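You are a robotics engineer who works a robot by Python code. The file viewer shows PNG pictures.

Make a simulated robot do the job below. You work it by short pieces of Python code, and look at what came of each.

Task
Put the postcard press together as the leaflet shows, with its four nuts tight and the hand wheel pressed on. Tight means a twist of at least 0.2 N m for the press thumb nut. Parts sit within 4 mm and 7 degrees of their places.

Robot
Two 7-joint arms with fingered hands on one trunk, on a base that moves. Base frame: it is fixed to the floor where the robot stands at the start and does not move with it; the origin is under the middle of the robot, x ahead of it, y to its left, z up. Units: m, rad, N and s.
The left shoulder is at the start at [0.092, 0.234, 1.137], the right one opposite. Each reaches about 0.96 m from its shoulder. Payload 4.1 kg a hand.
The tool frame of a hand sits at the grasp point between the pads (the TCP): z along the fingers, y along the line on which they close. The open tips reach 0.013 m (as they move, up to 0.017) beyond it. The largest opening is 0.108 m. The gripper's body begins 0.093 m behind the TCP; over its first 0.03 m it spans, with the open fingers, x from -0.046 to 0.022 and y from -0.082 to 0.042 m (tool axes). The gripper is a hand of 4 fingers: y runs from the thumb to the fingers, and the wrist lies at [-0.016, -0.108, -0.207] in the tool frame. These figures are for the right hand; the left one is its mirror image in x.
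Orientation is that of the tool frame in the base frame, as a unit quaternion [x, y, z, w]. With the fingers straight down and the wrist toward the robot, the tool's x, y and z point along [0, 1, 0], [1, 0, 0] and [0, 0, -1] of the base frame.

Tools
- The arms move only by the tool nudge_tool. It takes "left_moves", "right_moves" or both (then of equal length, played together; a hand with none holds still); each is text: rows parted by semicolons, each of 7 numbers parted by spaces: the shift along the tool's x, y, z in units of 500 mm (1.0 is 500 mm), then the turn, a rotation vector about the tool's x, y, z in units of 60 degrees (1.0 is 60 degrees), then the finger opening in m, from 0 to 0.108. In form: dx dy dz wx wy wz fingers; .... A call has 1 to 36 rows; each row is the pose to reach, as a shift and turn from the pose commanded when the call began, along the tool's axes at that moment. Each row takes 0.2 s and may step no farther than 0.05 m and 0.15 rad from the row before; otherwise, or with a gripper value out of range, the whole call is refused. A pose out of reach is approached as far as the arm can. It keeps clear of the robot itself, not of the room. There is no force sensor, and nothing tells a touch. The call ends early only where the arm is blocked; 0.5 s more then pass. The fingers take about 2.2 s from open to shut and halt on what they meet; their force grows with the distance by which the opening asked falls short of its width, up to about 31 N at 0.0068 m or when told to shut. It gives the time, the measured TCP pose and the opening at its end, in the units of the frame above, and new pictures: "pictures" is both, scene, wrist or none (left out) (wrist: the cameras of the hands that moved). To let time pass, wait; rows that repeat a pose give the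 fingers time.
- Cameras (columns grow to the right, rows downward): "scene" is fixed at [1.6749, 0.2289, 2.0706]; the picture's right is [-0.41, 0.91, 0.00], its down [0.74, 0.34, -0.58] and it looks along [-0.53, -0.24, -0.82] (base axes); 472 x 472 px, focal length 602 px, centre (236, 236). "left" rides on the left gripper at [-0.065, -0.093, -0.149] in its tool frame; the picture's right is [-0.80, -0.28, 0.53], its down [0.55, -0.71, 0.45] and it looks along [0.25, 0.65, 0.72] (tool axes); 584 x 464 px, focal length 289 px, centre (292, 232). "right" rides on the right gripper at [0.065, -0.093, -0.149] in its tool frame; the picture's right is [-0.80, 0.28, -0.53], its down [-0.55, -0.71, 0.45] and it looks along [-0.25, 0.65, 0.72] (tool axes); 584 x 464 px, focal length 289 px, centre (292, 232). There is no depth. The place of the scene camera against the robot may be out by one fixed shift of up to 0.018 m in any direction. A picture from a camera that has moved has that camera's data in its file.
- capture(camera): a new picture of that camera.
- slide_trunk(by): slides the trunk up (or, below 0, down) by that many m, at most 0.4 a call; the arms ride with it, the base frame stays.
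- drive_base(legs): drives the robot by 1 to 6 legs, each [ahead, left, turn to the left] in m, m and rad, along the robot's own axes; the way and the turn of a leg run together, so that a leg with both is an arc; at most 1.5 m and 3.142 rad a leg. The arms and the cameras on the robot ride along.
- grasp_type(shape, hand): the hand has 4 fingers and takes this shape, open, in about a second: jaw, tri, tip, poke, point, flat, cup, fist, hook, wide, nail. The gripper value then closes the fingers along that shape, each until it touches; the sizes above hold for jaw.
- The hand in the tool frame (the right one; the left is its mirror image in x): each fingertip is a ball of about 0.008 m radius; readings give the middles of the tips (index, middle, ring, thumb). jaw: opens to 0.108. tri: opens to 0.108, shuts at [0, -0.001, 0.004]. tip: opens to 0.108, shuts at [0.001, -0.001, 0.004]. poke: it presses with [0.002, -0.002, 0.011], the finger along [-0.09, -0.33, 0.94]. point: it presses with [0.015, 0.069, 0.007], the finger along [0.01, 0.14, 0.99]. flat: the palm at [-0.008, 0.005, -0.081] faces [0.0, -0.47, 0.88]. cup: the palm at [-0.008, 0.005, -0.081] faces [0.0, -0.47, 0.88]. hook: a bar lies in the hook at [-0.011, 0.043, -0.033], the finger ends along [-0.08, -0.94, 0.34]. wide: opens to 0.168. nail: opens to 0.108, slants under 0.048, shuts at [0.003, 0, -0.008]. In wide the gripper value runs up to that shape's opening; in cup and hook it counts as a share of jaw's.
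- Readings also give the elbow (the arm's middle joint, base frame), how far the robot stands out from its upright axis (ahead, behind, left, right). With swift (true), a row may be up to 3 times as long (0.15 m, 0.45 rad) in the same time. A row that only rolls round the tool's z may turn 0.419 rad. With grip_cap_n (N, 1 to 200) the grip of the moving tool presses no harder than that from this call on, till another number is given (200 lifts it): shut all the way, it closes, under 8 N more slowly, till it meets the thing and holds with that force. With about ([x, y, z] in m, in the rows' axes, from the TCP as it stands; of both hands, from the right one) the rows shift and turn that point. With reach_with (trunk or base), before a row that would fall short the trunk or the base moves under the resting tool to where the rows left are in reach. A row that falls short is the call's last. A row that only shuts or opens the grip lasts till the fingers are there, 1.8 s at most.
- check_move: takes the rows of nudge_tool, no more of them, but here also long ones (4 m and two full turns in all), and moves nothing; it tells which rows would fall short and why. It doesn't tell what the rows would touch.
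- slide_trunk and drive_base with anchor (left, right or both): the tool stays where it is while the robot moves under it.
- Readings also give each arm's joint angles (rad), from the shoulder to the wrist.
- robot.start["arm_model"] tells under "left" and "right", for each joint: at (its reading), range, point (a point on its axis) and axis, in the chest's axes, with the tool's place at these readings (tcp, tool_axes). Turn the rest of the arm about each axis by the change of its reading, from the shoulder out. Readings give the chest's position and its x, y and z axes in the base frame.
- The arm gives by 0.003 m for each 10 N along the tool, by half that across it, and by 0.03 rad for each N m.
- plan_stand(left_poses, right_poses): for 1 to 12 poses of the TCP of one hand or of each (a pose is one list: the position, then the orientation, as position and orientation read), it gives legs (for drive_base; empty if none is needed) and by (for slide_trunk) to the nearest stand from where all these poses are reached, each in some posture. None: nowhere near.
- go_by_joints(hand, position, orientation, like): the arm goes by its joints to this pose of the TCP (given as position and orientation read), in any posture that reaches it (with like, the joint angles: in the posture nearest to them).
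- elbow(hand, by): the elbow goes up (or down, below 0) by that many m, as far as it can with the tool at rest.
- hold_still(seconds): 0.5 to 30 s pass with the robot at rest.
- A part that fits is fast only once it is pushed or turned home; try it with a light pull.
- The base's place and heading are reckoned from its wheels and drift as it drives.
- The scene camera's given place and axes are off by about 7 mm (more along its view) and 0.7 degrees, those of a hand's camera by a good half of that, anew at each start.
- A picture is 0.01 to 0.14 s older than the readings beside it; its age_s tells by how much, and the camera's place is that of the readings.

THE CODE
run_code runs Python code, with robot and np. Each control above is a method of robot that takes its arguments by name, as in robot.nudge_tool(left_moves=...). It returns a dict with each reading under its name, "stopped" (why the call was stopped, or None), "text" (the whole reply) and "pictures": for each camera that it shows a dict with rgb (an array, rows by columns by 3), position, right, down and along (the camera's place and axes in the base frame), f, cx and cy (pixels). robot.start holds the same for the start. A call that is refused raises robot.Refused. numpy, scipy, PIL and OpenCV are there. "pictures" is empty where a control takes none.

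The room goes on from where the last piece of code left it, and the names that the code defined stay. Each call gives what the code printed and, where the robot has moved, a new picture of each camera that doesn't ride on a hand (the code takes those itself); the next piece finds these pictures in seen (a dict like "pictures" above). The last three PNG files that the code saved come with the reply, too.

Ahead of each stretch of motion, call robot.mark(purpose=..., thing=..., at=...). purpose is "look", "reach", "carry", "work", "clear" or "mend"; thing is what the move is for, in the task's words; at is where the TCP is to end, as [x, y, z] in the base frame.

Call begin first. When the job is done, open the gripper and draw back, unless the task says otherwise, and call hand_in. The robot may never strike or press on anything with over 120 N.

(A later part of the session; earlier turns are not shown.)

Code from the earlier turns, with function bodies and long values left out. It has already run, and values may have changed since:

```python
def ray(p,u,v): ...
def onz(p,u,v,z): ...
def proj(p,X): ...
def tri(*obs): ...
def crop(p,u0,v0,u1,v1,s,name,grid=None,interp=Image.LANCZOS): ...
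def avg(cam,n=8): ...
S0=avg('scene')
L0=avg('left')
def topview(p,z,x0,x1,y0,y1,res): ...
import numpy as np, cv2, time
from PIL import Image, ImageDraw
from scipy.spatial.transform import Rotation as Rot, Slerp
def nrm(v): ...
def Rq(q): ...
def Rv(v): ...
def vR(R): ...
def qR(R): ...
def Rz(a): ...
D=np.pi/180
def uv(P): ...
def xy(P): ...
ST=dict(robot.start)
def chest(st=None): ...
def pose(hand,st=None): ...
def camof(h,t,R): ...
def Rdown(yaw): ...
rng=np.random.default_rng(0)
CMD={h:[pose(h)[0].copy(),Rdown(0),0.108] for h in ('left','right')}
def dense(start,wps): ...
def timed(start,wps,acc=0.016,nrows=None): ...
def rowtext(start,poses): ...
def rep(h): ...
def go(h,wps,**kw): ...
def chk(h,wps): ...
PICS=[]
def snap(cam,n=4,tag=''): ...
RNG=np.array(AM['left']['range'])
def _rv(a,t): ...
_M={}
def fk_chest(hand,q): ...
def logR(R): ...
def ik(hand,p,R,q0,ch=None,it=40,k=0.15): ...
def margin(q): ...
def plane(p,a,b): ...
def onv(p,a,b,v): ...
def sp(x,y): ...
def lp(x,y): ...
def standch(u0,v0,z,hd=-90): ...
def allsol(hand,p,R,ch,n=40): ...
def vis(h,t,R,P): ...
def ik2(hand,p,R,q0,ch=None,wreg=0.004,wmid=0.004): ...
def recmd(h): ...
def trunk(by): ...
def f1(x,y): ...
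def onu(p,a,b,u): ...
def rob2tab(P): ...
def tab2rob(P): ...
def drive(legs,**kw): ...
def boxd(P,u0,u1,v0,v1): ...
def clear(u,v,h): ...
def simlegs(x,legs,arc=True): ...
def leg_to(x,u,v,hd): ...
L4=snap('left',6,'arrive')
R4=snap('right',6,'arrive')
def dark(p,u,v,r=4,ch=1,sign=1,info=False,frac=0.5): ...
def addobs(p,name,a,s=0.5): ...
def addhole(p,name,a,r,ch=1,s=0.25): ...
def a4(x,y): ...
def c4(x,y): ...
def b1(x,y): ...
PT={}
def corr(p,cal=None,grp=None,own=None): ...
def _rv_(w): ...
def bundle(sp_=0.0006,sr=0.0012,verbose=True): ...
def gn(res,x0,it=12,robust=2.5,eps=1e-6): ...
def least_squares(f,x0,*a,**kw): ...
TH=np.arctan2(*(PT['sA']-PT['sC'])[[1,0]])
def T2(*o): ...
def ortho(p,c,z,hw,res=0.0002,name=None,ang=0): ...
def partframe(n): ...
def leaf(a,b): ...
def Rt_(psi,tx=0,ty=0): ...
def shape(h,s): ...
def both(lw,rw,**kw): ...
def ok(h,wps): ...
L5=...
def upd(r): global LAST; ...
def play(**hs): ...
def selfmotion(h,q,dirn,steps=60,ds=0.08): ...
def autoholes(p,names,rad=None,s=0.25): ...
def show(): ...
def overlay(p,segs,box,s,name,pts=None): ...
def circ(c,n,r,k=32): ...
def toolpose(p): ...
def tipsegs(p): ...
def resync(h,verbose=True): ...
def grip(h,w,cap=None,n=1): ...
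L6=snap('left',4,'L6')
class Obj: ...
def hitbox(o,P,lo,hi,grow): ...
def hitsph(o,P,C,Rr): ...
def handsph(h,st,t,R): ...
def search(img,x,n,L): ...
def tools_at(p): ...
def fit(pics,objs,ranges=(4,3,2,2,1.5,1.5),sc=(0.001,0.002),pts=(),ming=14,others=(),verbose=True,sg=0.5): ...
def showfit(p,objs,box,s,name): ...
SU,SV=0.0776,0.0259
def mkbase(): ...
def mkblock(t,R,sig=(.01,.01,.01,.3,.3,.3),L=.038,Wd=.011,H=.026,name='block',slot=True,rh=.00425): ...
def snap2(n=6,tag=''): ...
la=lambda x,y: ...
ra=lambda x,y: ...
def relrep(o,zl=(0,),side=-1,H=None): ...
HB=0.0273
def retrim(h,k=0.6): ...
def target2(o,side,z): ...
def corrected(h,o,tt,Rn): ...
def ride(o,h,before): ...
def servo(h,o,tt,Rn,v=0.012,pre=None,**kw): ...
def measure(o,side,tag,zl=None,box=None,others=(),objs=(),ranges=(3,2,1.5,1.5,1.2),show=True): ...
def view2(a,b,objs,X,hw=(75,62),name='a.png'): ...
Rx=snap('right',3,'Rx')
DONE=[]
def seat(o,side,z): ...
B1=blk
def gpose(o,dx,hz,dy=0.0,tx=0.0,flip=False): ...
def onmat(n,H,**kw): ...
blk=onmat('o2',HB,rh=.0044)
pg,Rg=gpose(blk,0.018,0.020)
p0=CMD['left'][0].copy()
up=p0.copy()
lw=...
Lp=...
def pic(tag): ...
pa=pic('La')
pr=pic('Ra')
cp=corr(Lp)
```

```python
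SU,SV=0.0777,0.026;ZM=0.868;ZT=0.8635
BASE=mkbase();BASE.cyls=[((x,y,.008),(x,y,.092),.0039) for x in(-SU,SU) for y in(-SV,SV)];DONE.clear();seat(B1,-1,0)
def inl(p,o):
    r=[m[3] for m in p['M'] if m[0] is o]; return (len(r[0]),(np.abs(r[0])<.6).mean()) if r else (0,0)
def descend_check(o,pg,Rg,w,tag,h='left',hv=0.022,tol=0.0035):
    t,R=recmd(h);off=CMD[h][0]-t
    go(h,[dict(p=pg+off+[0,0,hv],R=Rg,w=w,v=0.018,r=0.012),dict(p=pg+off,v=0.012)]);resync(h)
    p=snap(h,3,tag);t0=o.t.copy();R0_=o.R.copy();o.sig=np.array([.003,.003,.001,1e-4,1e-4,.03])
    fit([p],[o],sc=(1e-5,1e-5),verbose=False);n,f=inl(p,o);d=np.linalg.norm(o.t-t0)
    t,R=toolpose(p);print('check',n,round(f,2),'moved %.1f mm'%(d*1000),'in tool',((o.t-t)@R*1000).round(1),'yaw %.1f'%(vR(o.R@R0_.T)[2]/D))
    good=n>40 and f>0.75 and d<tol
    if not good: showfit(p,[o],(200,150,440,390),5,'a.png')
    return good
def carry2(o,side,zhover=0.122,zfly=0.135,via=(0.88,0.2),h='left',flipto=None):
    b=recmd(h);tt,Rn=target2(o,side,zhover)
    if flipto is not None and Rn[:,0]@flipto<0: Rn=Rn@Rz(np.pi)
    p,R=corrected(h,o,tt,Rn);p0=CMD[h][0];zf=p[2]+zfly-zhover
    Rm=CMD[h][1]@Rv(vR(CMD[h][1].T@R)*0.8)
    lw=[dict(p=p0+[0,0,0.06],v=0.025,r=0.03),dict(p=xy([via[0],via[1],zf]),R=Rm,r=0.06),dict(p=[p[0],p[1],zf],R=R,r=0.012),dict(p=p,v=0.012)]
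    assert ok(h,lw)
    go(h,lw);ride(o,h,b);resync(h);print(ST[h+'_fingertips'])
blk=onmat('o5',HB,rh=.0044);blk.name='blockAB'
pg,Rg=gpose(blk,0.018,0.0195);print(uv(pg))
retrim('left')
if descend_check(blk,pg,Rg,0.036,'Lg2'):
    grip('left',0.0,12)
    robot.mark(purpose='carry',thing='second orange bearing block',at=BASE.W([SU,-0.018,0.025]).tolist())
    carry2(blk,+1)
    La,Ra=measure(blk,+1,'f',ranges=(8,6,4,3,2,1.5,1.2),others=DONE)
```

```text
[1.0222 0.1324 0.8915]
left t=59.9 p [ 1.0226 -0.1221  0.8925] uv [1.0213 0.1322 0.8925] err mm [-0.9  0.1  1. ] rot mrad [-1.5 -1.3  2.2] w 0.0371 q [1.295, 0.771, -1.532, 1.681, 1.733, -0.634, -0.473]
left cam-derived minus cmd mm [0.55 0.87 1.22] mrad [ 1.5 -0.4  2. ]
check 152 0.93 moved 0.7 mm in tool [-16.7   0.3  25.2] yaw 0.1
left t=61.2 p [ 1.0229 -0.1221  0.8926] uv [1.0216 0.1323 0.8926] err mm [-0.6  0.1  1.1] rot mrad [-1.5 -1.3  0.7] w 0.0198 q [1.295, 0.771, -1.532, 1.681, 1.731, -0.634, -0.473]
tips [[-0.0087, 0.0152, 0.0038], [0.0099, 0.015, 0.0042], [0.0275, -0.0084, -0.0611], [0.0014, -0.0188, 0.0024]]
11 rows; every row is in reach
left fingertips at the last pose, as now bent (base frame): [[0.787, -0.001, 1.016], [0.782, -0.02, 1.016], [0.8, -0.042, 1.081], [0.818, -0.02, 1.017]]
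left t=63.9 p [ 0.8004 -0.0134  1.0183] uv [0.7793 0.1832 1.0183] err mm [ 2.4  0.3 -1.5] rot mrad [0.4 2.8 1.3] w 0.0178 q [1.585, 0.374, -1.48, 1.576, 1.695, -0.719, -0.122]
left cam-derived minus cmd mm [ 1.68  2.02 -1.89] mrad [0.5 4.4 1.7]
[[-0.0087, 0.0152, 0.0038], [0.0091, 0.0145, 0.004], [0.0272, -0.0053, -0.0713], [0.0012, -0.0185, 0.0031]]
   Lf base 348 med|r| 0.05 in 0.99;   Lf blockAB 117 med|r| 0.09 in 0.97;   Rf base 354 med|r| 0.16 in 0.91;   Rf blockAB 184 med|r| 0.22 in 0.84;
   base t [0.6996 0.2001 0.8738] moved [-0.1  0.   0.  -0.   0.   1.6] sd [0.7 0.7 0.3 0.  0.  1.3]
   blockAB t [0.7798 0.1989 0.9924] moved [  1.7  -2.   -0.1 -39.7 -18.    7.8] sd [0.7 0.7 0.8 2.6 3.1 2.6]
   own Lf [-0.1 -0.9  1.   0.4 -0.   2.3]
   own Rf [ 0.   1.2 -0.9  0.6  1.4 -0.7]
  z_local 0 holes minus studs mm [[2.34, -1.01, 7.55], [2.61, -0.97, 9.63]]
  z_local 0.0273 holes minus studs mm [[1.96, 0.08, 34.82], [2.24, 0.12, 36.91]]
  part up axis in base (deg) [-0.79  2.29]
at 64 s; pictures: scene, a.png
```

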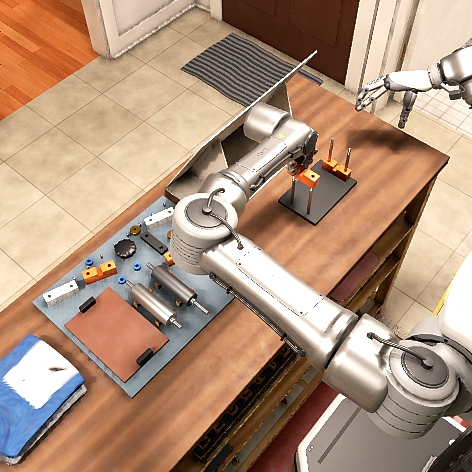

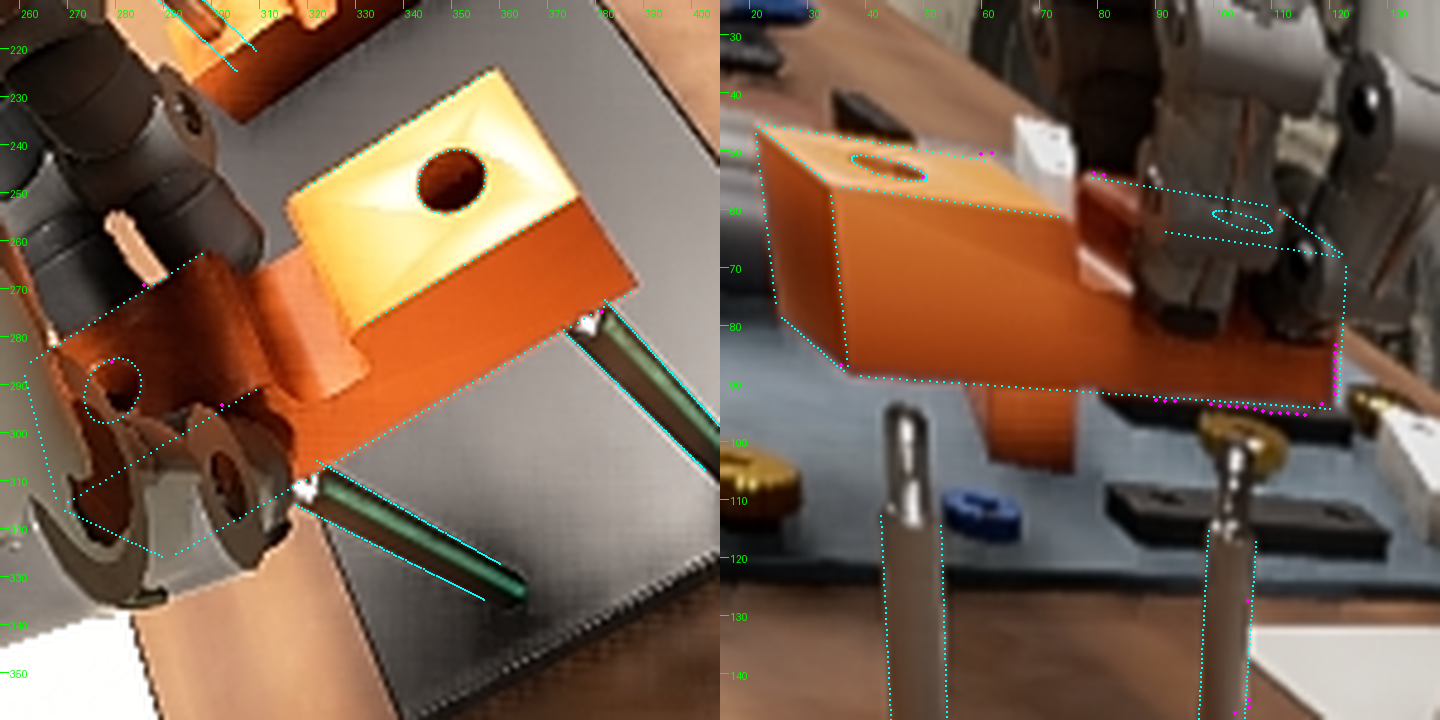

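```python
def herr(o,side,z=0):
    q=(o.W([[-SV,0,z],[SV,0,z]])-BASE.t)@BASE.R
    return max(np.hypot(a[0]-side*SU,abs(a[1])-SV) for a in q),np.hypot(*(BASE.R.T@o.R)[:2,2])/D,q[:,2].mean()
def meas(o,side,tag,ranges=(4,3,2,1.5,1.2),show=False,verbose=False):
    a,b=snap2(5,tag);o.sig=np.array([.003]*3+[.05]*3)
    fit([a,b],[BASE,o],ranges=ranges,others=DONE,verbose=verbose)
    q=(o.W([[-SV,0,0],[SV,0,0]])-BASE.t)@BASE.R
    print(tag,'inl',[(inl(p,x)[0],round(inl(p,x)[1],2)) for p in(a,b) for x in(BASE,o)],'holes',[((x-[side*SU,np.sign(x[1])*SV,0])*1000).round(1).tolist() for x in q],'tilt',((BASE.R.T@o.R)[:2,2]/D).round(1),'base',uv(BASE.t))
    if show: view2(a,b,[BASE,o],o.W([0,0,0]))
    return a,b
retrim('left')
for i in range(3):
    servo('left',blk,*target2(blk,+1,0.1135),v=0.008)
    La,Ra=meas(blk,+1,'g')
    e,tl,z=herr(blk,+1)
    if e<0.001 and tl<1.0: break
if e<0.0011:
    servo('left',blk,*target2(blk,+1,0.098),v=0.006,pre=np.array([0,0,0.014]))
    La,Ra=meas(blk,+1,'h',show=True)
```

```text
left t=64.8 p [ 0.7986 -0.012   1.0137] uv [0.7772 0.1841 1.0137] err mm [ 0.7 -0.4  1.5] rot mrad [-4.4 -3.6  1.3] w 0.0178 q [1.562, 0.358, -1.454, 1.536, 1.745, -0.742, -0.176]
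g inl [(318, np.float64(1.0)), (117, np.float64(0.97)), (339, np.float64(0.94)), (180, np.float64(0.93))] holes [[0.3, -0.2, 114.2], [0.4, -0.2, 114.8]] tilt [-0.3  0.6] base [0.6998 0.1998 0.8738]
left t=65.9 p [ 0.7978 -0.0133  0.9968] uv [0.7767 0.1826 0.9968] err mm [ 0.2 -1.7  1.2] rot mrad [ 2.7 -3.7  3.5] w 0.0178 q [1.531, 0.342, -1.454, 1.513, 1.747, -0.738, -0.201]
h inl [(266, np.float64(1.0)), (118, np.float64(0.98)), (344, np.float64(0.95)), (181, np.float64(0.94))] holes [[0.2, 0.5, 98.4], [0.3, 0.5, 98.0]] tilt [-0.1 -0.4] base [0.7    0.1989 0.8738]
at 66 s; pictures: scene, a.png
```

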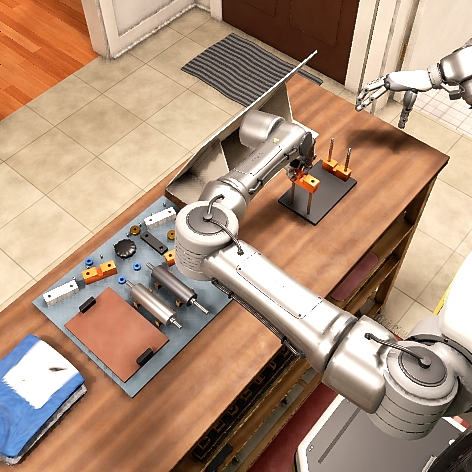

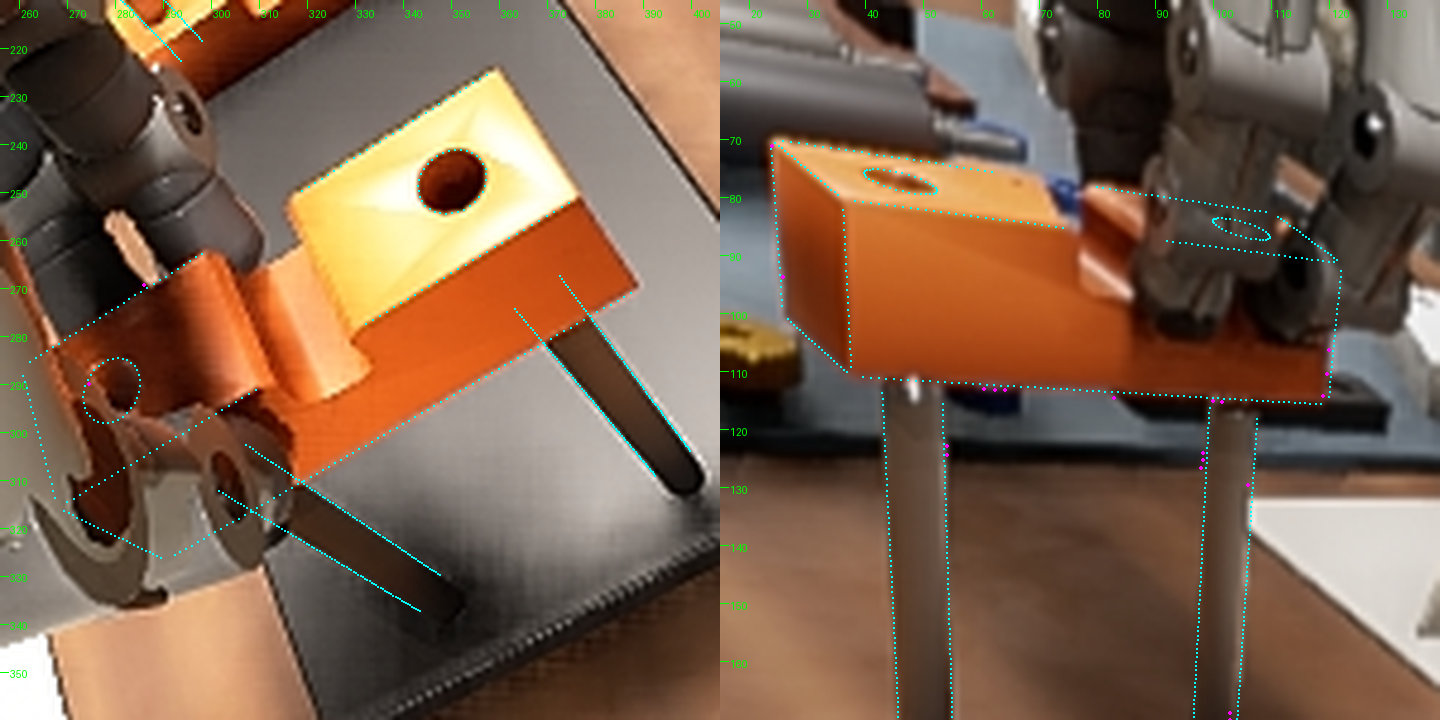

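```python
servo('left',blk,*target2(blk,+1,0.086),v=0.004)
La,Ra=meas(blk,+1,'i',ranges=(6,4,3,2,1.2))
e,tl,z=herr(blk,+1)
if z<0.0895 and tl<1.5:
    servo('left',blk,*target2(blk,+1,0.009),v=0.012)
    resync('left');print(ST['left_fingertips'])
    La,Ra=meas(blk,+1,'j',ranges=(6,4,3,2,1.2),show=True)
```

```text
left t=67.2 p [ 0.7959 -0.0134  0.9862] uv [0.7749 0.1821 0.9862] err mm [-1.4 -1.6  2.7] rot mrad [-5.4 -7.1  0.2] w 0.0175 q [1.52, 0.333, -1.47, 1.51, 1.719, -0.719, -0.195]
i inl [(245, np.float64(0.99)), (118, np.float64(0.97)), (318, np.float64(0.9)), (184, np.float64(0.95))] holes [[-0.6, -0.1, 87.9], [-0.7, -0.1, 87.7]] tilt [-0.6 -0.2] base [0.6998 0.1993 0.8738]
left t=69.3 p [ 0.7983 -0.0137  0.9079] uv [0.7773 0.1824 0.9079] err mm [ 0.1 -1.8  3.1] rot mrad [-3.8 -6.1  0.5] w 0.0186 q [1.401, 0.278, -1.52, 1.436, 1.642, -0.651, -0.25]
left cam-derived minus cmd mm [ 0.08 -1.1   2.39] mrad [-1.9 -6.6  1.2]
[[-0.0087, 0.0152, 0.0038], [0.0106, 0.0146, 0.0034], [0.0272, -0.0053, -0.0713], [0.0002, -0.018, 0.0027]]
j inl [(209, np.float64(0.96)), (98, np.float64(0.96)), (197, np.float64(0.97)), (157, np.float64(0.95))] holes [[0.7, -0.6, 8.3], [0.8, -0.6, 9.2]] tilt [-0.3  0.9] base [0.6996 0.1996 0.8738]
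at 69 s; pictures: scene, a.png
```

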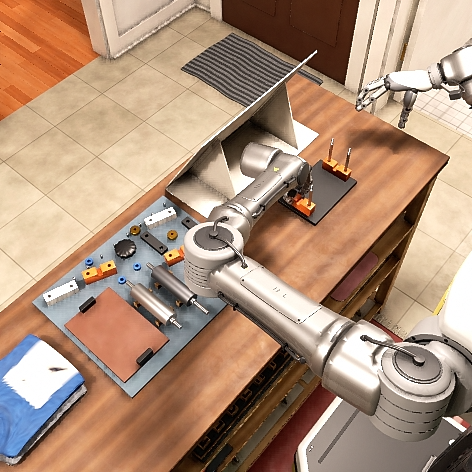

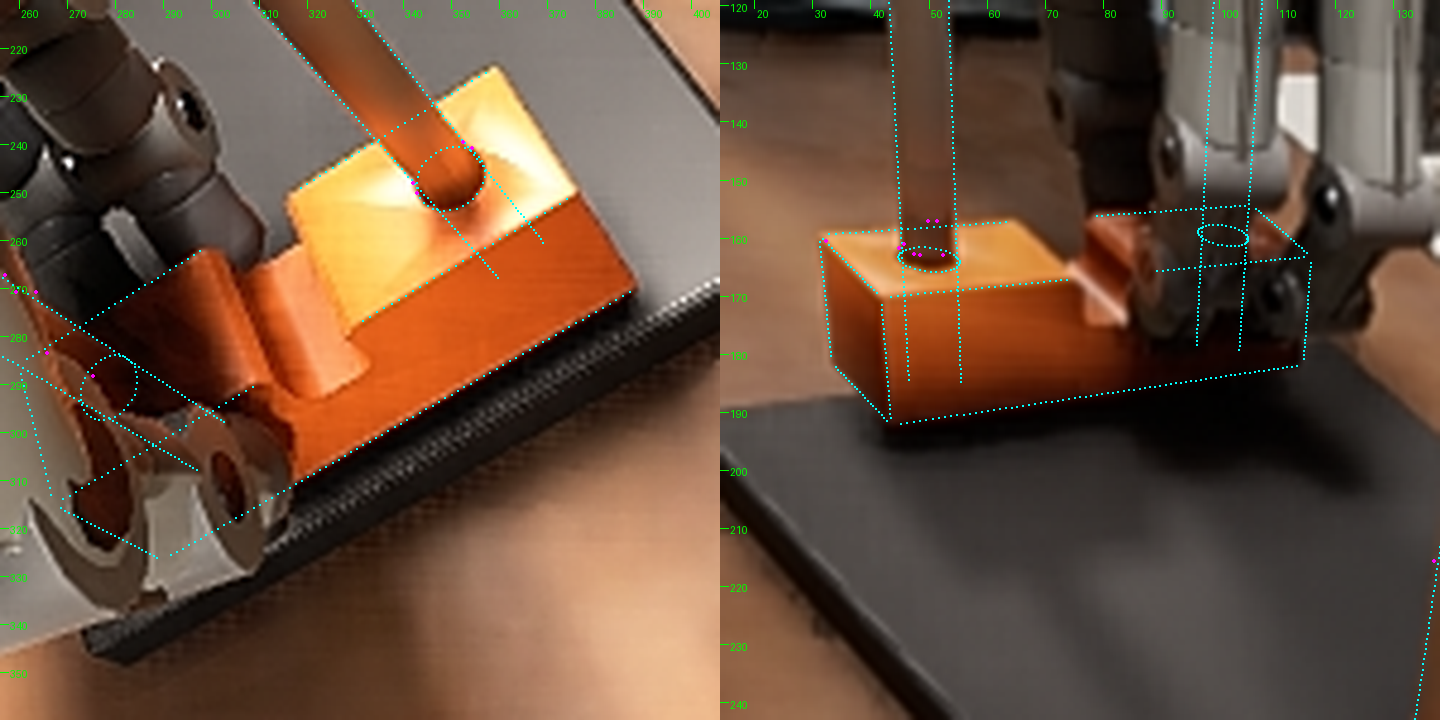

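```python
S0c,L0c,L4c,R4c,L5c,L6c=[corr(p) for p in (S0,L0,L4,R4,L5,L6)]
print('drv long end',T2((S0c,*sp(1127,768)),(L0c,*lp(180,635)),(L4c,*a4(1306,633)),(L5c,985/2.4,1015/2.4)))
print('drv short end',T2((S0c,*sp(765,470)),(L0c,*lp(762,315)),(L4c,*a4(466,812)),(R4c,*c4(449,523))))
print('top +v end',T2((S0c,*sp(965,854)),(L0c,*lp(195,503)),(L4c,*a4(1320,938))))
print('top -v end',T2((S0c,*sp(642,578)),(L0c,*lp(688,223)),(L4c,*a4(502,1058)),(R4c,*c4(374,364))))
def ortho2(p,c,z,hw,hh,res=0.0002,ang=0):
    m=max(hw,hh);im=ortho(p,c,z,m,res,ang=ang);n=im.shape[0]//2;k=int(hh/res);out=im[n-k:n+k].copy()
    out[:14]=im[:14];return out
a=ortho2(L4c,[1.151,0.128],0.891,0.11,0.032,0.00015,ang=np.pi/2);b=ortho2(L4c,[1.216,0.115],0.891,0.11,0.032,0.00015,ang=np.pi/2)
Image.fromarray(np.vstack([a,b])).save('a.png')
```

```text
drv long end (array([1.1535, 0.2291, 0.8896]), array([0.0001, 0.0005, 0.0007, 0.0007]))
drv short end (array([1.15  , 0.0354, 0.8923]), array([0.0002, 0.0004, 0.0003, 0.0004]))
top +v end (array([1.2184, 0.209 , 0.891 ]), array([0.0004, 0.0008, 0.0011]))
top -v end (array([1.2148, 0.0346, 0.8919]), array([0.0002, 0.0004, 0.0002, 0.0003]))
at 69 s; pictures: a.png
```

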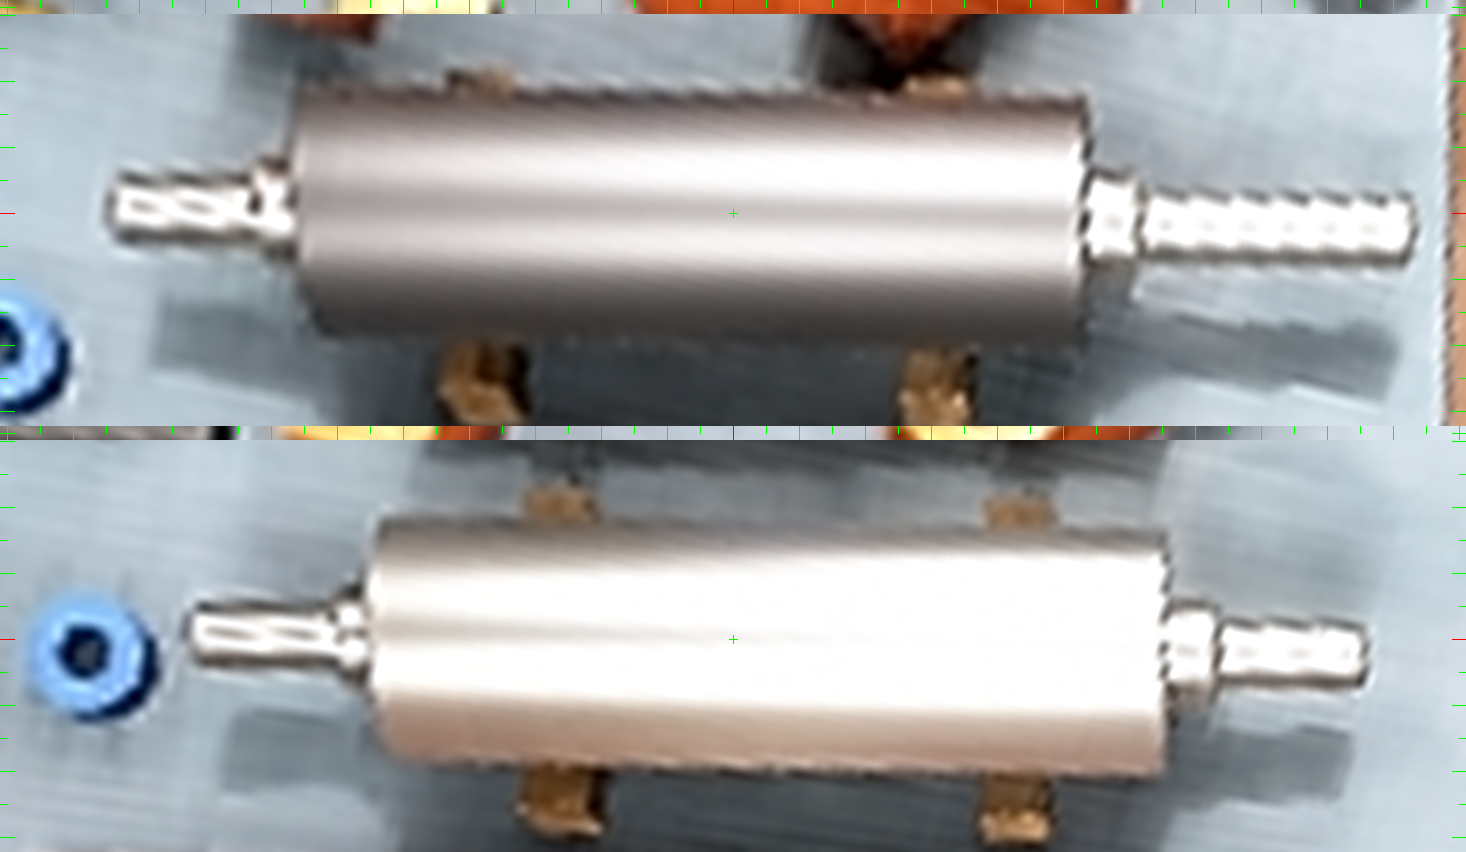

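```python
def mkroller(t,R,long=.107,rb=.018,hl=.058,rs=.0048,name='roller',short=.088):
    o=Obj(name,t,R,(.003,.003,.003,.03,.03,.03),cyls=[((-hl,0,0),(hl,0,0),rb),((.067,0,0),(long-.001,0,0),rs),((-short+.001,0,0),(-.067,0,0),rs)],
        circs=[((hl,0,0),(1,0,0),rb,'rim'),((-hl,0,0),(-1,0,0),rb,'rim'),((long,0,0),(1,0,0),rs,'rim'),((-short,0,0),(-1,0,0),rs,'rim')],occl=[((-hl+.001,-rb*.68,-rb*.68),(hl-.001,rb*.68,rb*.68)),((.058,-.005,-.005),(long-.001,.005,.005))][:1])
    return o
def level(o):
    x=o.R[:,0];y=nrm(np.cross([0,0,1],x));o.R=np.stack([x,y,np.cross(x,y)],1)
def rfit(o,pics,**kw):
    own=[p.get('own') for p in pics];ps=[dict(p) for p in pics]
    for p in ps:
        c=corr(p,np.zeros(6));p.update({k:c[k] for k in('position','right','down','along')});p.pop('own',None);p['g']=2
        if 'st' not in p: p['st']=robot.start
    fit(ps,[o],sc=(2e-4,4e-4),verbose=False,**kw);level(o)
    return ps,np.mean(np.minimum(np.abs(np.concatenate([m[3] for p in ps for m in p['M']])),1))
Rax=Rz(TH+np.pi/2-1.1*D)
for kw in ({},{'rb':.0175},{'rb':.0185},{'hl':.0575},{'hl':.0585},{'rs':.0044},{'rs':.005}):
    DR=mkroller(xy([1.1515,0.1225,0.891]),Rax,name='drive',**kw);ps,sc_=rfit(DR,[L4,R4,L5,L6]);print(kw,round(sc_,3),uv(DR.t),uv(DR.R[:,0]))
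DR=mkroller(xy([1.1515,0.1225,0.891]),Rax,name='drive');ps,_=rfit(DR,[L4,R4,L5,L6])
showfit(ps[3],[DR],(170,330,370,464),6,'a.png');showfit(ps[2],[DR],(230,335,430,445),6,'b.png')
TR=mkroller(xy([1.2165,0.121,0.891]),Rax,long=.088,name='top');ps,sc_=rfit(TR,[L4,R4]);print(sc_,uv(TR.t),uv(TR.R[:,0]))
q=np.array(ST['left_joint angles'])
for P,a in [((1.152,.122,.95),(-181,0)),((1.152,.122,.893),(-181,0)),((1.1,.16,1.0),(-200,8)),((.9,.2,1.03),(-240,15)),((.7,.2,1.03),(-270,20)),((.7,.2,.9),(-270,20))]:
    q,e,pts=ik2('left',xy(P),Rt_(*a),q);print(P,a,q.round(2),round(e,4),round(margin(q),2),'elbow',uv(pts[3]).round(2),'wrist',uv(pts[5]).round(2))
```

```text
{} 0.398 [1.1518 0.1225 0.8891] [0.0191 0.9998 0.    ]
{'rb': 0.0175} 0.488 [1.1518 0.1228 0.8893] [0.0192 0.9998 0.0061]
{'rb': 0.0185} 0.408 [1.1518 0.1222 0.8885] [ 0.0199  0.9998 -0.0027]
{'hl': 0.0575} 0.411 [1.1519 0.1226 0.8889] [ 0.0189  0.9998 -0.0008]
{'hl': 0.0585} 0.394 [1.1517 0.1226 0.8897] [0.02   0.9998 0.0005]
{'rs': 0.0044} 0.462 [1.152  0.1225 0.8891] [ 0.0109  0.9999 -0.0021]
{'rs': 0.005} 0.37 [1.1518 0.1225 0.889 ] [0.0198 0.9998 0.0007]
0.36932255487838117 [1.2162 0.1221 0.8869] [ 0.0134  0.9997 -0.0227]
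(1.152, 0.122, 0.95) (-181, 0) [ 1.13  0.96 -1.17  1.62  1.92 -1.02 -0.89] 0.0001 0.9 elbow [1.45 0.38 1.22] wrist [1.26 0.1  1.16]
(1.152, 0.122, 0.893) (-181, 0) [ 1.02  0.89 -1.13  1.55  1.83 -1.02 -0.93] 0.0 0.96 elbow [1.44 0.39 1.18] wrist [1.26 0.1  1.1 ]
(1.1, 0.16, 1.0) (-200, 8) [ 1.23  0.88 -1.15  1.73  1.87 -1.25 -0.9 ] 0.0 0.75 elbow [1.42 0.36 1.24] wrist [1.17 0.12 1.22]
(0.9, 0.2, 1.03) (-240, 15) [ 1.53  0.41 -1.3   1.54  1.95 -1.41 -1.24] 0.0001 0.59 elbow [1.22 0.29 1.29] wrist [0.91 0.15 1.26]
(0.7, 0.2, 1.03) (-270, 20) [ 1.78 -0.28 -1.31  0.61  1.95 -1.62 -1.94] 0.0041 0.12 elbow [0.96 0.38 1.29] wrist [0.69 0.17 1.26]
(0.7, 0.2, 0.9) (-270, 20) [ 1.55 -0.38 -1.36  0.51  1.76 -1.49 -2.02] 0.0133 0.02 elbow [0.95 0.39 1.21] wrist [0.7  0.18 1.13]
at 69 s; pictures: a.png, b.png
```

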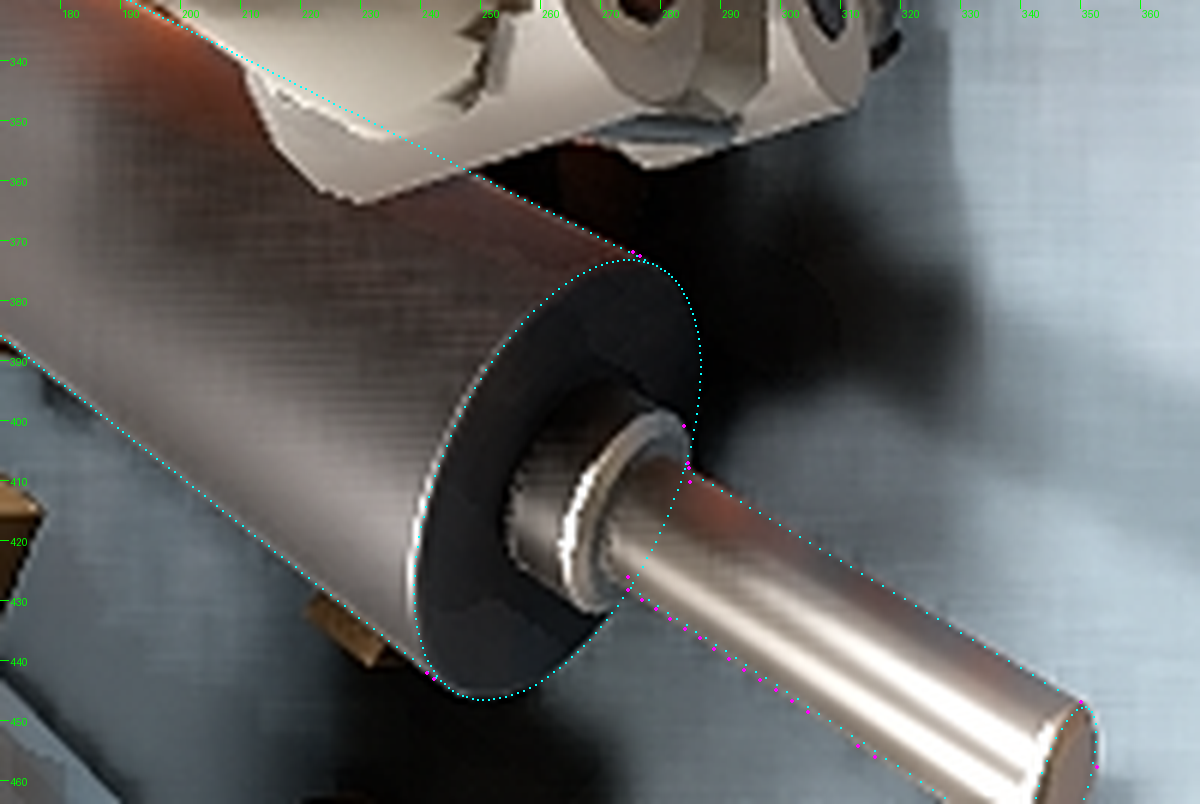

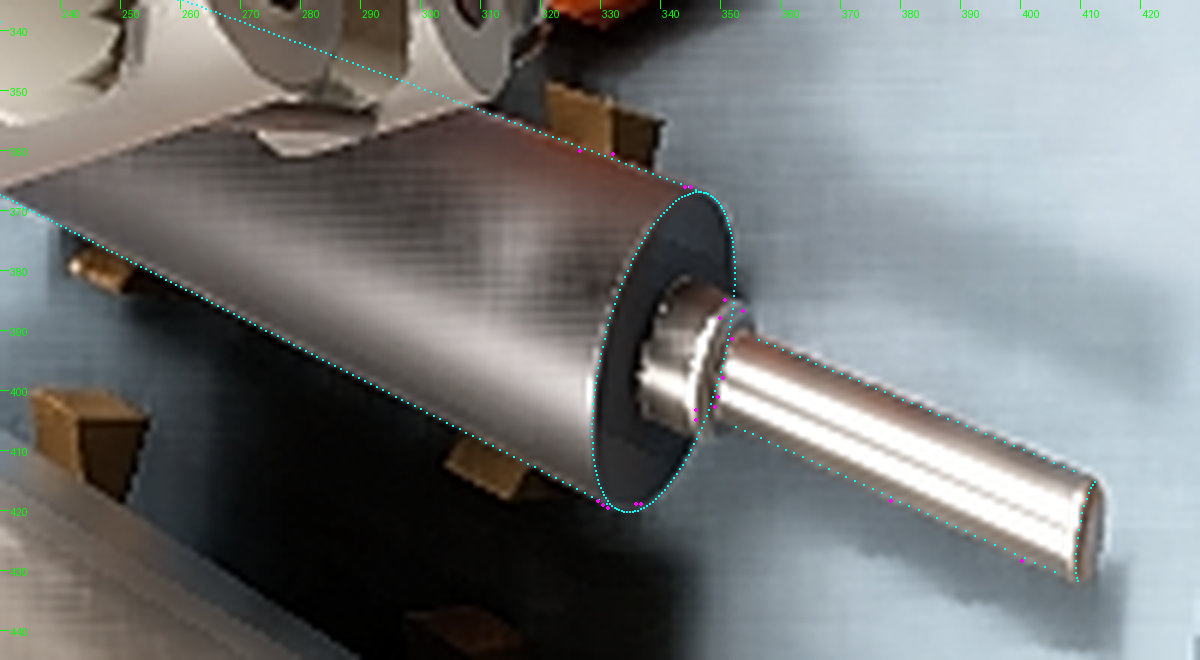

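```python
DR=mkroller(DR.t,DR.R,long=.108,rs=.005,name='drive');TR=mkroller(xy([1.2165,0.1221,0.889]),DR.R,long=.088,rs=.005,name='top')
def sols(h,P,R,ch=None,n=25):
    out=[]
    for i in range(n):
        q,e,pts=ik2(h,P,R,RNG[:,0]+rng.random(7)*(RNG[:,1]-RNG[:,0]),ch,wreg=0.0005)
        if e<1.5e-3 and not any(np.abs(q-o[0]).max()<0.5 for o in out): out.append((q,uv(pts[3])))
    return out
c,C=chest()
for lab,h,P,a,dz in [('X','left',(.7,.2,.9),(-270,25),0),('X low','left',(.7,.2,.9),(-270,25),-.1),('Y','left',(1.152,.122,.89),(0,-22),0),('Y0','left',(1.152,.122,.89),(0,0),0),('Z','right',(1.152,.122,.89),(0,-22),0),('Zp','right',(.7,.2,.9),(-90,0),0),('Yp','left',(.7,.2,.9),(-90,0),0)]:
    print(lab)
    for q,e in sols(h,xy(P),Rt_(*a),(c+[0,0,dz],C)): print('   ',q.round(2),round(margin(q),2),e.round(2))
# finger joints from the side camera, on the plane of each finger
p=pic('Ra');t,R=p['tools']['left'];cc=corr(p)
def onx(a,x):
    o,d=ray(cc,*a);n=R[:,0];return ((o+d*((t@n+x-o@n)/(d@n))-t)@R*1000).round(1)
print(p['st']['left_fingertips'])
print('index DIP',onx(ra(773,545),-.018),'PIP',onx(ra(829,433),-.020),'MCP',onx(ra(950,110),-.012))
print('thumb IP',onx(ra(657,403),-.009),'MP',onx(ra(618,183),-.014))
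```

```text
X
X low
Y
    [ 0.65 -0.31  0.08  1.38  1.75  1.93 -1.86] 0.08 [1.07 0.46 0.99]
    [ 0.69 -0.31 -0.01  0.95 -1.18 -1.92  1.71] 0.09 [1.07 0.45 1.  ]
    [ 1.63  0.25 -2.21  1.39  1.64 -1.68  2.95] 0.05 [1.16 0.29 1.28]
    [ 1.57  0.24 -2.13  0.95 -1.63  1.73 -0.6 ] 0.28 [1.17 0.29 1.26]
Y0
    [ 1.48  0.57 -1.85  1.61  1.41 -1.61  2.93] 0.08 [1.29 0.3  1.27]
    [ 0.65 -0.31  0.27  1.57  2.03  1.94 -1.99] 0.06 [1.08 0.46 0.99]
    [ 1.54  0.52 -1.92  1.18 -1.65  1.53 -0.6 ] 0.48 [1.27 0.3  1.29]
    [ 0.68 -0.3   0.09  1.2  -0.91 -1.93  1.58] 0.07 [1.07 0.45 0.99]
Z
    [ 0.97  0.22 -0.92  1.24  1.58 -0.83 -0.81] 0.62 [0.73 0.35 1.07]
    [ 1.1   0.26 -1.35  0.85 -0.72  0.69  1.67] 0.66 [0.74 0.33 1.11]
    [ 1.64  0.13 -2.23  0.85 -2.45 -0.68 -1.95] 0.34 [0.83 0.3  1.27]
Zp
    [ 0.49  1.08 -0.92  2.2   0.41 -1.25  1.23] 0.31 [0.42 0.53 1.11]
    [ 1.02  1.25 -1.32  1.99 -2.4   0.98 -1.87] 0.46 [0.42 0.46 1.25]
    [ 1.84 -0.29  2.47  1.98 -0.69 -1.07 -1.7 ] 0.1 [0.95 0.35 1.3 ]
Yp
    [ 1.47 -0.11 -1.69  1.32  0.81 -1.35  1.94] 0.29 [1.04 0.34 1.2 ]
    [ 1.64 -0.16 -1.66  0.96 -2.08  1.18 -1.5 ] 0.24 [1.01 0.34 1.25]
[[-0.0088, 0.0127, 0.0039], [0.0101, 0.0135, 0.0044], [0.0265, -0.004, -0.0706], [0.0006, -0.0125, 0.0016]]
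index DIP [-18.   20.5 -13.5] PIP [-20.   29.3 -38.3] MCP [-12.   30.  -89.4]
thumb IP [ -9.  -26.8 -19.7] MP [-14.  -40.  -54.1]
at 69 s; pictures: none, as the robot has not moved
```

```python
for n in ('w1','w2','o3','o4','k1','k2'): cc_,ang=partframe(n);print(n,cc_,round(ang/D,1))
print('shoulders',[uv(C@_M[h][0][1]+c).round(3) for h in ('left','right')])
for lab,h,P,a,dz in [('w1 R','right',(1.031,-.043,.887),(-108.9,0),0),('w1 R tilt','right',(1.031,-.043,.887),(-108.9,-10),0),('w1 R low','right',(1.031,-.043,.887),(-108.9,0),-.1),('CD R','right',(.622,.2,.92),(0,0),0),('w2 L','left',(1.347,-.069,.887),(-108.6,0),0),('bed R','right',(1.317,.195,.885),(0,0),0),('bed L','left',(1.314,.008,.885),(-180,0),0),('bed L2','left',(.7,.106,.93),(-180,0),0),('bed R2','right',(.7,.293,.93),(0,0),0)]:
    print(lab)
    for q,e in sols(h,xy(P),Rt_(*a),(c+[0,0,dz],C),n=16):
        if q[4]>-0.3 and q[5]<0.3 and q[2]<1.5: print('   ',q.round(2),round(margin(q),2),e.round(2))
```

```text
w1 [ 1.0303 -0.0424  0.8885] -19.1
w2 [ 1.3297 -0.0643  0.8885] -18.7
o3 [1.076  0.0706 0.8955] -18.7
o4 [ 1.2365 -0.0371  0.8955] -24.0
k1 [0.9952 0.0414 0.8797] -93.8
k2 [ 1.0914 -0.0047  0.8796] -91.6
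shoulders [array([1.206, 0.676, 1.283]), array([0.734, 0.681, 1.269])]
w1 R
    [ 1.32  0.06 -1.51  0.74  0.82 -1.13  1.56] 0.46 [0.83 0.32 1.17]
w1 R tilt
    [ 1.25  0.08 -1.49  0.85  0.52 -1.2   1.71] 0.48 [0.82 0.32 1.14]
    [ 1.07 -0.06 -0.98  0.73  0.07 -1.23  1.44] 0.34 [0.85 0.36 1.09]
w1 R low
    [ 1.49  0.19 -1.54  0.98  0.97 -1.25  1.6 ] 0.6 [0.8  0.3  1.14]
CD R
    [ 0.63  1.19 -0.69  1.74  1.88 -1.23 -1.1 ] 0.78 [0.41 0.51 1.17]
w2 L
    [ 0.93  0.33  0.18  0.75  0.46 -1.15 -0.48] 0.71 [1.29 0.35 1.09]
    [ 1.05  0.77 -1.11  0.92  1.39 -0.72 -0.03] 0.88 [1.4  0.36 1.17]
    [ 0.89  0.53 -0.33  0.84  0.85 -1.04 -0.26] 0.8 [1.35 0.37 1.1 ]
bed R
    [ 1.43 -0.18 -1.46  0.85  1.68 -0.72 -0.38] 0.22 [0.93 0.35 1.19]
bed L
bed L2
    [ 1.46 -0.14 -1.24  0.62  1.78 -0.93 -0.72] 0.26 [1.04 0.34 1.21]
bed R2
    [ 0.45  1.24 -0.61  2.18  1.7  -1.11 -0.77] 0.34 [0.39 0.55 1.16]
at 69 s; pictures: none, as the robot has not moved
```

```python
def simq(h,poses,q=None):
    q=np.array(ST[h+'_joint angles']) if q is None else q;out=[]
    for p,R,w in poses:
        q,e,pts=ik2(h,p,R,q,wreg=0.006,wmid=0.002);out.append((q,e,pts))
    return out
def armsph(h,q,pts,p,R):
    C_=[pts[1]+(pts[3]-pts[1])*f for f in np.linspace(0,1,7)]+[pts[3]+(pts[5]-pts[3])*f for f in np.linspace(0,1,7)];Rr=[.065]*7+[.055]*7
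    s=1 if h=='right' else -1
    for x,r in (((-s*.012,-.06,-.15),.045),((-s*.012,0,-.11),.045),((-s*.012,.03,-.05),.035),((0,-.04,-.05),.03),((0,0,0),.035),((s*.065,-.093,-.149),.028)): C_.append(R@x+p);Rr.append(r)
    return np.array(C_),np.array(Rr)
LP=np.array([leaf(a,b) for a in np.linspace(0,1,22) for b in np.linspace(0,1,14)]+[xy([u,0.068-f*0.068,ZT+f*0.2]) for u in (.615,.865) for f in np.linspace(0,1,12)])
def audit(left=None,right=None):
    n=max(len(left or [0]),len(right or [0]));S={}
    for h,T in (('left',left),('right',right)):
        T=list(T or [tuple(CMD[h])]);T=T+[T[-1]]*(n-len(T));Q=simq(h,T);S[h]=[armsph(h,q,pts,p,R) for (q,e,pts),(p,R,w) in zip(Q,T)]
        print(h,'ik err %.4f'%max(x[1] for x in Q),'margin %.2f'%min(margin(x[0]) for x in Q),'end q',Q[-1][0].round(2),'leaflet gap %.3f'%min((np.linalg.norm(a[0][:,None]-LP,axis=2)-a[1][:,None]).min() for a in S[h]))
    print('arm gap %.3f'%min((np.linalg.norm(a[0][:,None]-b[0],axis=2)-a[1][:,None]-b[1]).min() for a,b in zip(S['left'],S['right'])))
def chkT(h,T):
    n=len(T)
    if n>36: T=[T[int(i)] for i in np.linspace(0,n-1,36)]
    r=robot.check_move(**{h+'_moves':rowtext(CMD[h],T)});s=r['text'].split('\n')[0];print(h,n,'rows;',s);return 'short' not in s
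HW=0.0205
def mkrail(t,R,name):
    o=Obj(name,t,R,(.003,.003,.002,1e-4,1e-4,.03),boxes=[((-.038,-.011,0),(.038,.011,HW))],circs=[((x,0,HW),(0,0,1),.0044,'top') for x in(-SV,SV)])
    o.skip=lambda P:(P[:,1]<-.009)&(P[:,2]<HW-.001)
    o.occl=o.boxes+[((-.038,-.018,0.004),(.038,-.011,0.013))]
    return o
W={}
for n in('w1','w2'):
    cc_,ang=partframe(n);W[n]=mkrail(xy([cc_[0],cc_[1],cc_[2]-HW]),Rz(TH+ang),n)
pw2,Rw2=gpose(W['w2'],0.018,0.013)
retrim('left');retrim('right',1.0)
p0=CMD['left'][0].copy();up=p0.copy();up[2]=1.015
lw=[dict(p=up,v=0.025,r=0.012),dict(p=xy([1.0,0.15,1.04]),R=Rt_(-160),r=0.08),dict(p=pw2+[0,0,0.12],R=Rw2,w=0.046,r=0.04),dict(p=pw2+[0,0,0.06],v=0.025)]
psiD=(np.arctan2(DR.R[1,0],DR.R[0,0])-TH)/D-90;RgD=Rt_(psiD);pgD=DR.t+DR.R[:,0]*0.001-[0,0,0.0015]-RgD@[0,0,0.004]
rw=[dict(p=xy([0.53,0.22,1.075]),R=Rt_(-55,-15,8),r=0.05),dict(p=xy([0.78,0.19,1.07]),R=Rt_(-25,-5,0),r=0.1),dict(p=pgD+[0,0,0.12],R=RgD,w=0.048,r=0.04),dict(p=pgD+[0,0,0.06],v=0.025)]
TL=timed([CMD['left'][0],CMD['left'][1],0.038],lw);TR_=[tuple(CMD['right'])]*5+timed(CMD['right'],rw)
audit(TL,TR_);print(chkT('left',TL),chkT('right',TR_))
```

```text
left ik err 0.0001 margin 0.60 end q [ 1.19  0.88 -1.33  1.03  1.53 -0.69  0.06] leaflet gap 0.060
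right ik err 0.0002 margin 0.55 end q [ 1.52  0.26 -1.79  0.91 -0.66  0.7   2.1 ] leaflet gap 0.068
arm gap 0.100
left 23 rows; every row is in reach
right 27 rows; right hand would fall short: row 15, 16, 17, 18, 19, 20, 21, 22, 23, 24, 25, 26, 27 (row 15: the arm would meet the other arm; short by 0.019 m and 0.035 rad; another posture of the arm reaches the last pose; with reach_with the robot looks for a place from which the rows are in reach)
True False
at 69 s; pictures: scene
```

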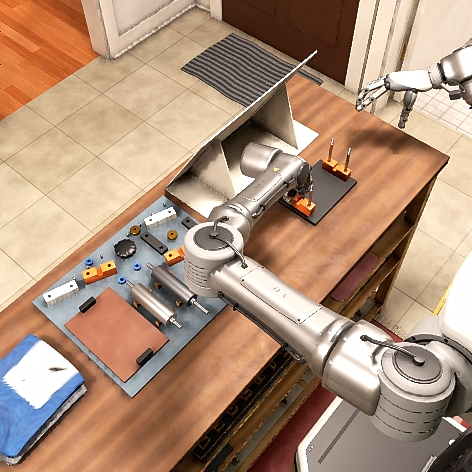

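```python
q0=np.array(ST['right_joint angles']);c,C=chest();print(q0)
for P,a in (((.58,.22,1.1),(-70,0)),((.62,.2,1.1),(-65,0)),((.6,.2,1.08),(-75,5))):
    qa,e,pts=ik2('right',xy(P),Rt_(*a),[1.0,1.3,-1.2,2.0,0.9,-0.8,0.9]);print(P,a,qa.round(2),e,uv(pts[3]).round(2))
    for s in (.25,.5,.75):
        t,R,_,_=fk_chest('right',q0+(qa-q0)*s);R=C@R;print('    ',uv(C@t+c).round(3),Rot.from_matrix(Rdown(TH).T@R).as_euler('ZXY',degrees=True).round(0)*[-1,1,1])
for w1 in ([dict(p=xy([0.53,0.2,1.06]),R=Rt_(-68,-8,8),r=0.05),dict(p=xy([0.62,0.2,1.1]),R=Rt_(-65,0,0),r=0.05)],):
    rw=w1+[dict(p=xy([0.85,0.19,1.08]),R=Rt_(-25,0,0),r=0.1),dict(p=pgD+[0,0,0.12],R=RgD,w=0.048,r=0.04),dict(p=pgD+[0,0,0.06],v=0.025)]
    T=timed(CMD['right'],rw)
    for q,e,pts in simq('right',T)[::2]: print(q.round(2),round(e,4),uv(pts[3]).round(2))
```

```text
[ 1.29   1.772 -2.133  1.848  0.707  0.45   0.944]
(0.58, 0.22, 1.1) (-70, 0) [ 0.95  1.78 -1.07  2.29  1.31 -0.75  0.62] 0.00034701172408352625 [0.37 0.61 1.36]
     [0.5   0.186 1.02 ] [-71. -18.  10.]
     [0.526 0.173 1.048] [-73. -14.   7.]
     [0.554 0.185 1.075] [-73.  -8.   4.]
(0.62, 0.2, 1.1) (-65, 0) [ 1.    1.66 -1.06  2.26  1.32 -0.81  0.59] 0.0002776354534929928 [0.37 0.58 1.34]
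     [0.511 0.177 1.018] [-69. -18.   9.]
     [0.549 0.157 1.046] [-70. -14.   6.]
     [0.588 0.166 1.073] [-69.  -8.   3.]
(0.6, 0.2, 1.08) (-75, 5) [ 1.01  1.63 -1.11  2.24  1.25 -0.92  0.76] 0.00023207765629948857 [0.37 0.57 1.34]
     [0.507 0.178 1.01 ] [-71. -16.  10.]
     [0.54  0.159 1.032] [-74. -11.   7.]
     [0.574 0.168 1.055] [-76.  -3.   4.]
[ 1.22  1.77 -2.02  1.86  0.64  0.4   1.02] 0.0001 [0.37 0.61 1.36]
[ 1.46  1.79 -2.09  1.84 -0.15  0.28  1.86] 0.0008 [0.37 0.61 1.38]
[ 1.81  1.7  -2.15  1.84 -1.08  0.45  2.88] 0.0009 [0.39 0.58 1.41]
[ 1.96  1.52 -2.25  1.89 -1.13  0.45  2.97] 0.0007 [0.42 0.52 1.44]
[ 1.89  1.36 -2.16  1.89 -1.    0.42  2.77] 0.0003 [0.45 0.47 1.44]
[ 1.83  1.18 -2.07  1.83 -0.87  0.42  2.59] 0.0001 [0.49 0.41 1.43]
[ 1.79  0.98 -2.01  1.73 -0.78  0.43  2.47] 0.0001 [0.55 0.36 1.41]
[ 1.75  0.78 -1.96  1.56 -0.7   0.47  2.38] 0.0 [0.62 0.32 1.39]
[ 1.7   0.56 -1.89  1.34 -0.64  0.56  2.28] 0.0 [0.69 0.3  1.35]
[ 1.64  0.34 -1.83  1.04 -0.59  0.68  2.15] 0.0001 [0.76 0.29 1.31]
[ 1.55  0.27 -1.81  0.93 -0.62  0.69  2.09] 0.0 [0.78 0.29 1.26]
at 69 s; pictures: none, as the robot has not moved
```

```python
robot.mark(purpose='clear',thing='second orange bearing block',at=up.tolist())
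grip('left',0.038)
robot.mark(purpose='reach',thing='white guide rail',at=pw2.tolist())
go('left',lw);resync('left')
blk.name='blockAB';seat(blk,+1,0);B2=blk
Rs=snap('right',4,'Rs');fit([Rs],[BASE,B1,B2],sc=(3e-4,6e-4));showfit(Rs,[BASE,B1,B2],(0,80,230,320),5,'b.png')
Lw=snap('left',4,'Lw2');crop(Lw,200,150,460,410,5,'a.png',grid=10)
```

```text
left t=70.8 p [ 0.7989 -0.015   0.9079] uv [0.7782 0.1812 0.9079] err mm [ 0.9 -2.   0.8] rot mrad [-3.2 -3.8  2.5] w 0.0395 q [1.401, 0.279, -1.52, 1.438, 1.642, -0.651, -0.248]
tips [[-0.0098, 0.027, 0.0038], [0.0089, 0.0265, 0.0039], [0.0265, -0.0075, -0.06], [0.0021, -0.0264, 0.003]]
left t=76.5 p [ 1.2881 -0.4016  0.941 ] uv [ 1.3472 -0.0737  0.941 ] err mm [ 0.1 -3.9 -3.8] rot mrad [-1.9  0.6  0.8] w 0.0434 q [1.295, 0.909, -1.545, 1.061, 1.67, -0.586, 0.082]
left cam-derived minus cmd mm [ 0.06 -1.57 -2.76] mrad [-3.4 -1.   0.9]
   Rs base 307 med|r| 0.15 in 0.99;   Rs blockCD 247 med|r| 0.11 in 0.95;   Rs blockAB 258 med|r| 0.16 in 0.91;
   base t [0.6991 0.2    0.8738] moved [-0.5  0.3 -0.   0.  -0.   2.8] sd [0.3 0.3 0.3 0.  0.  0.9]
   blockCD t [0.6215 0.2001 0.8738] moved [-0.5 -0.3 -0.1 -1.1 -0.6  6.4] sd [0.3 0.3 0.3 2.1 2.5 2.2]
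   blockAB t [0.7776 0.1996 0.8735] moved [ 0.3  0.1 -0.3  1.5  0.1  2.1] sd [0.3 0.3 0.3 2.  2.7 3. ]
   own Rs [ 0.1  0.1  0.1 -0.2 -0.2 -0. ]
at 77 s; pictures: scene, b.png, a.png
```

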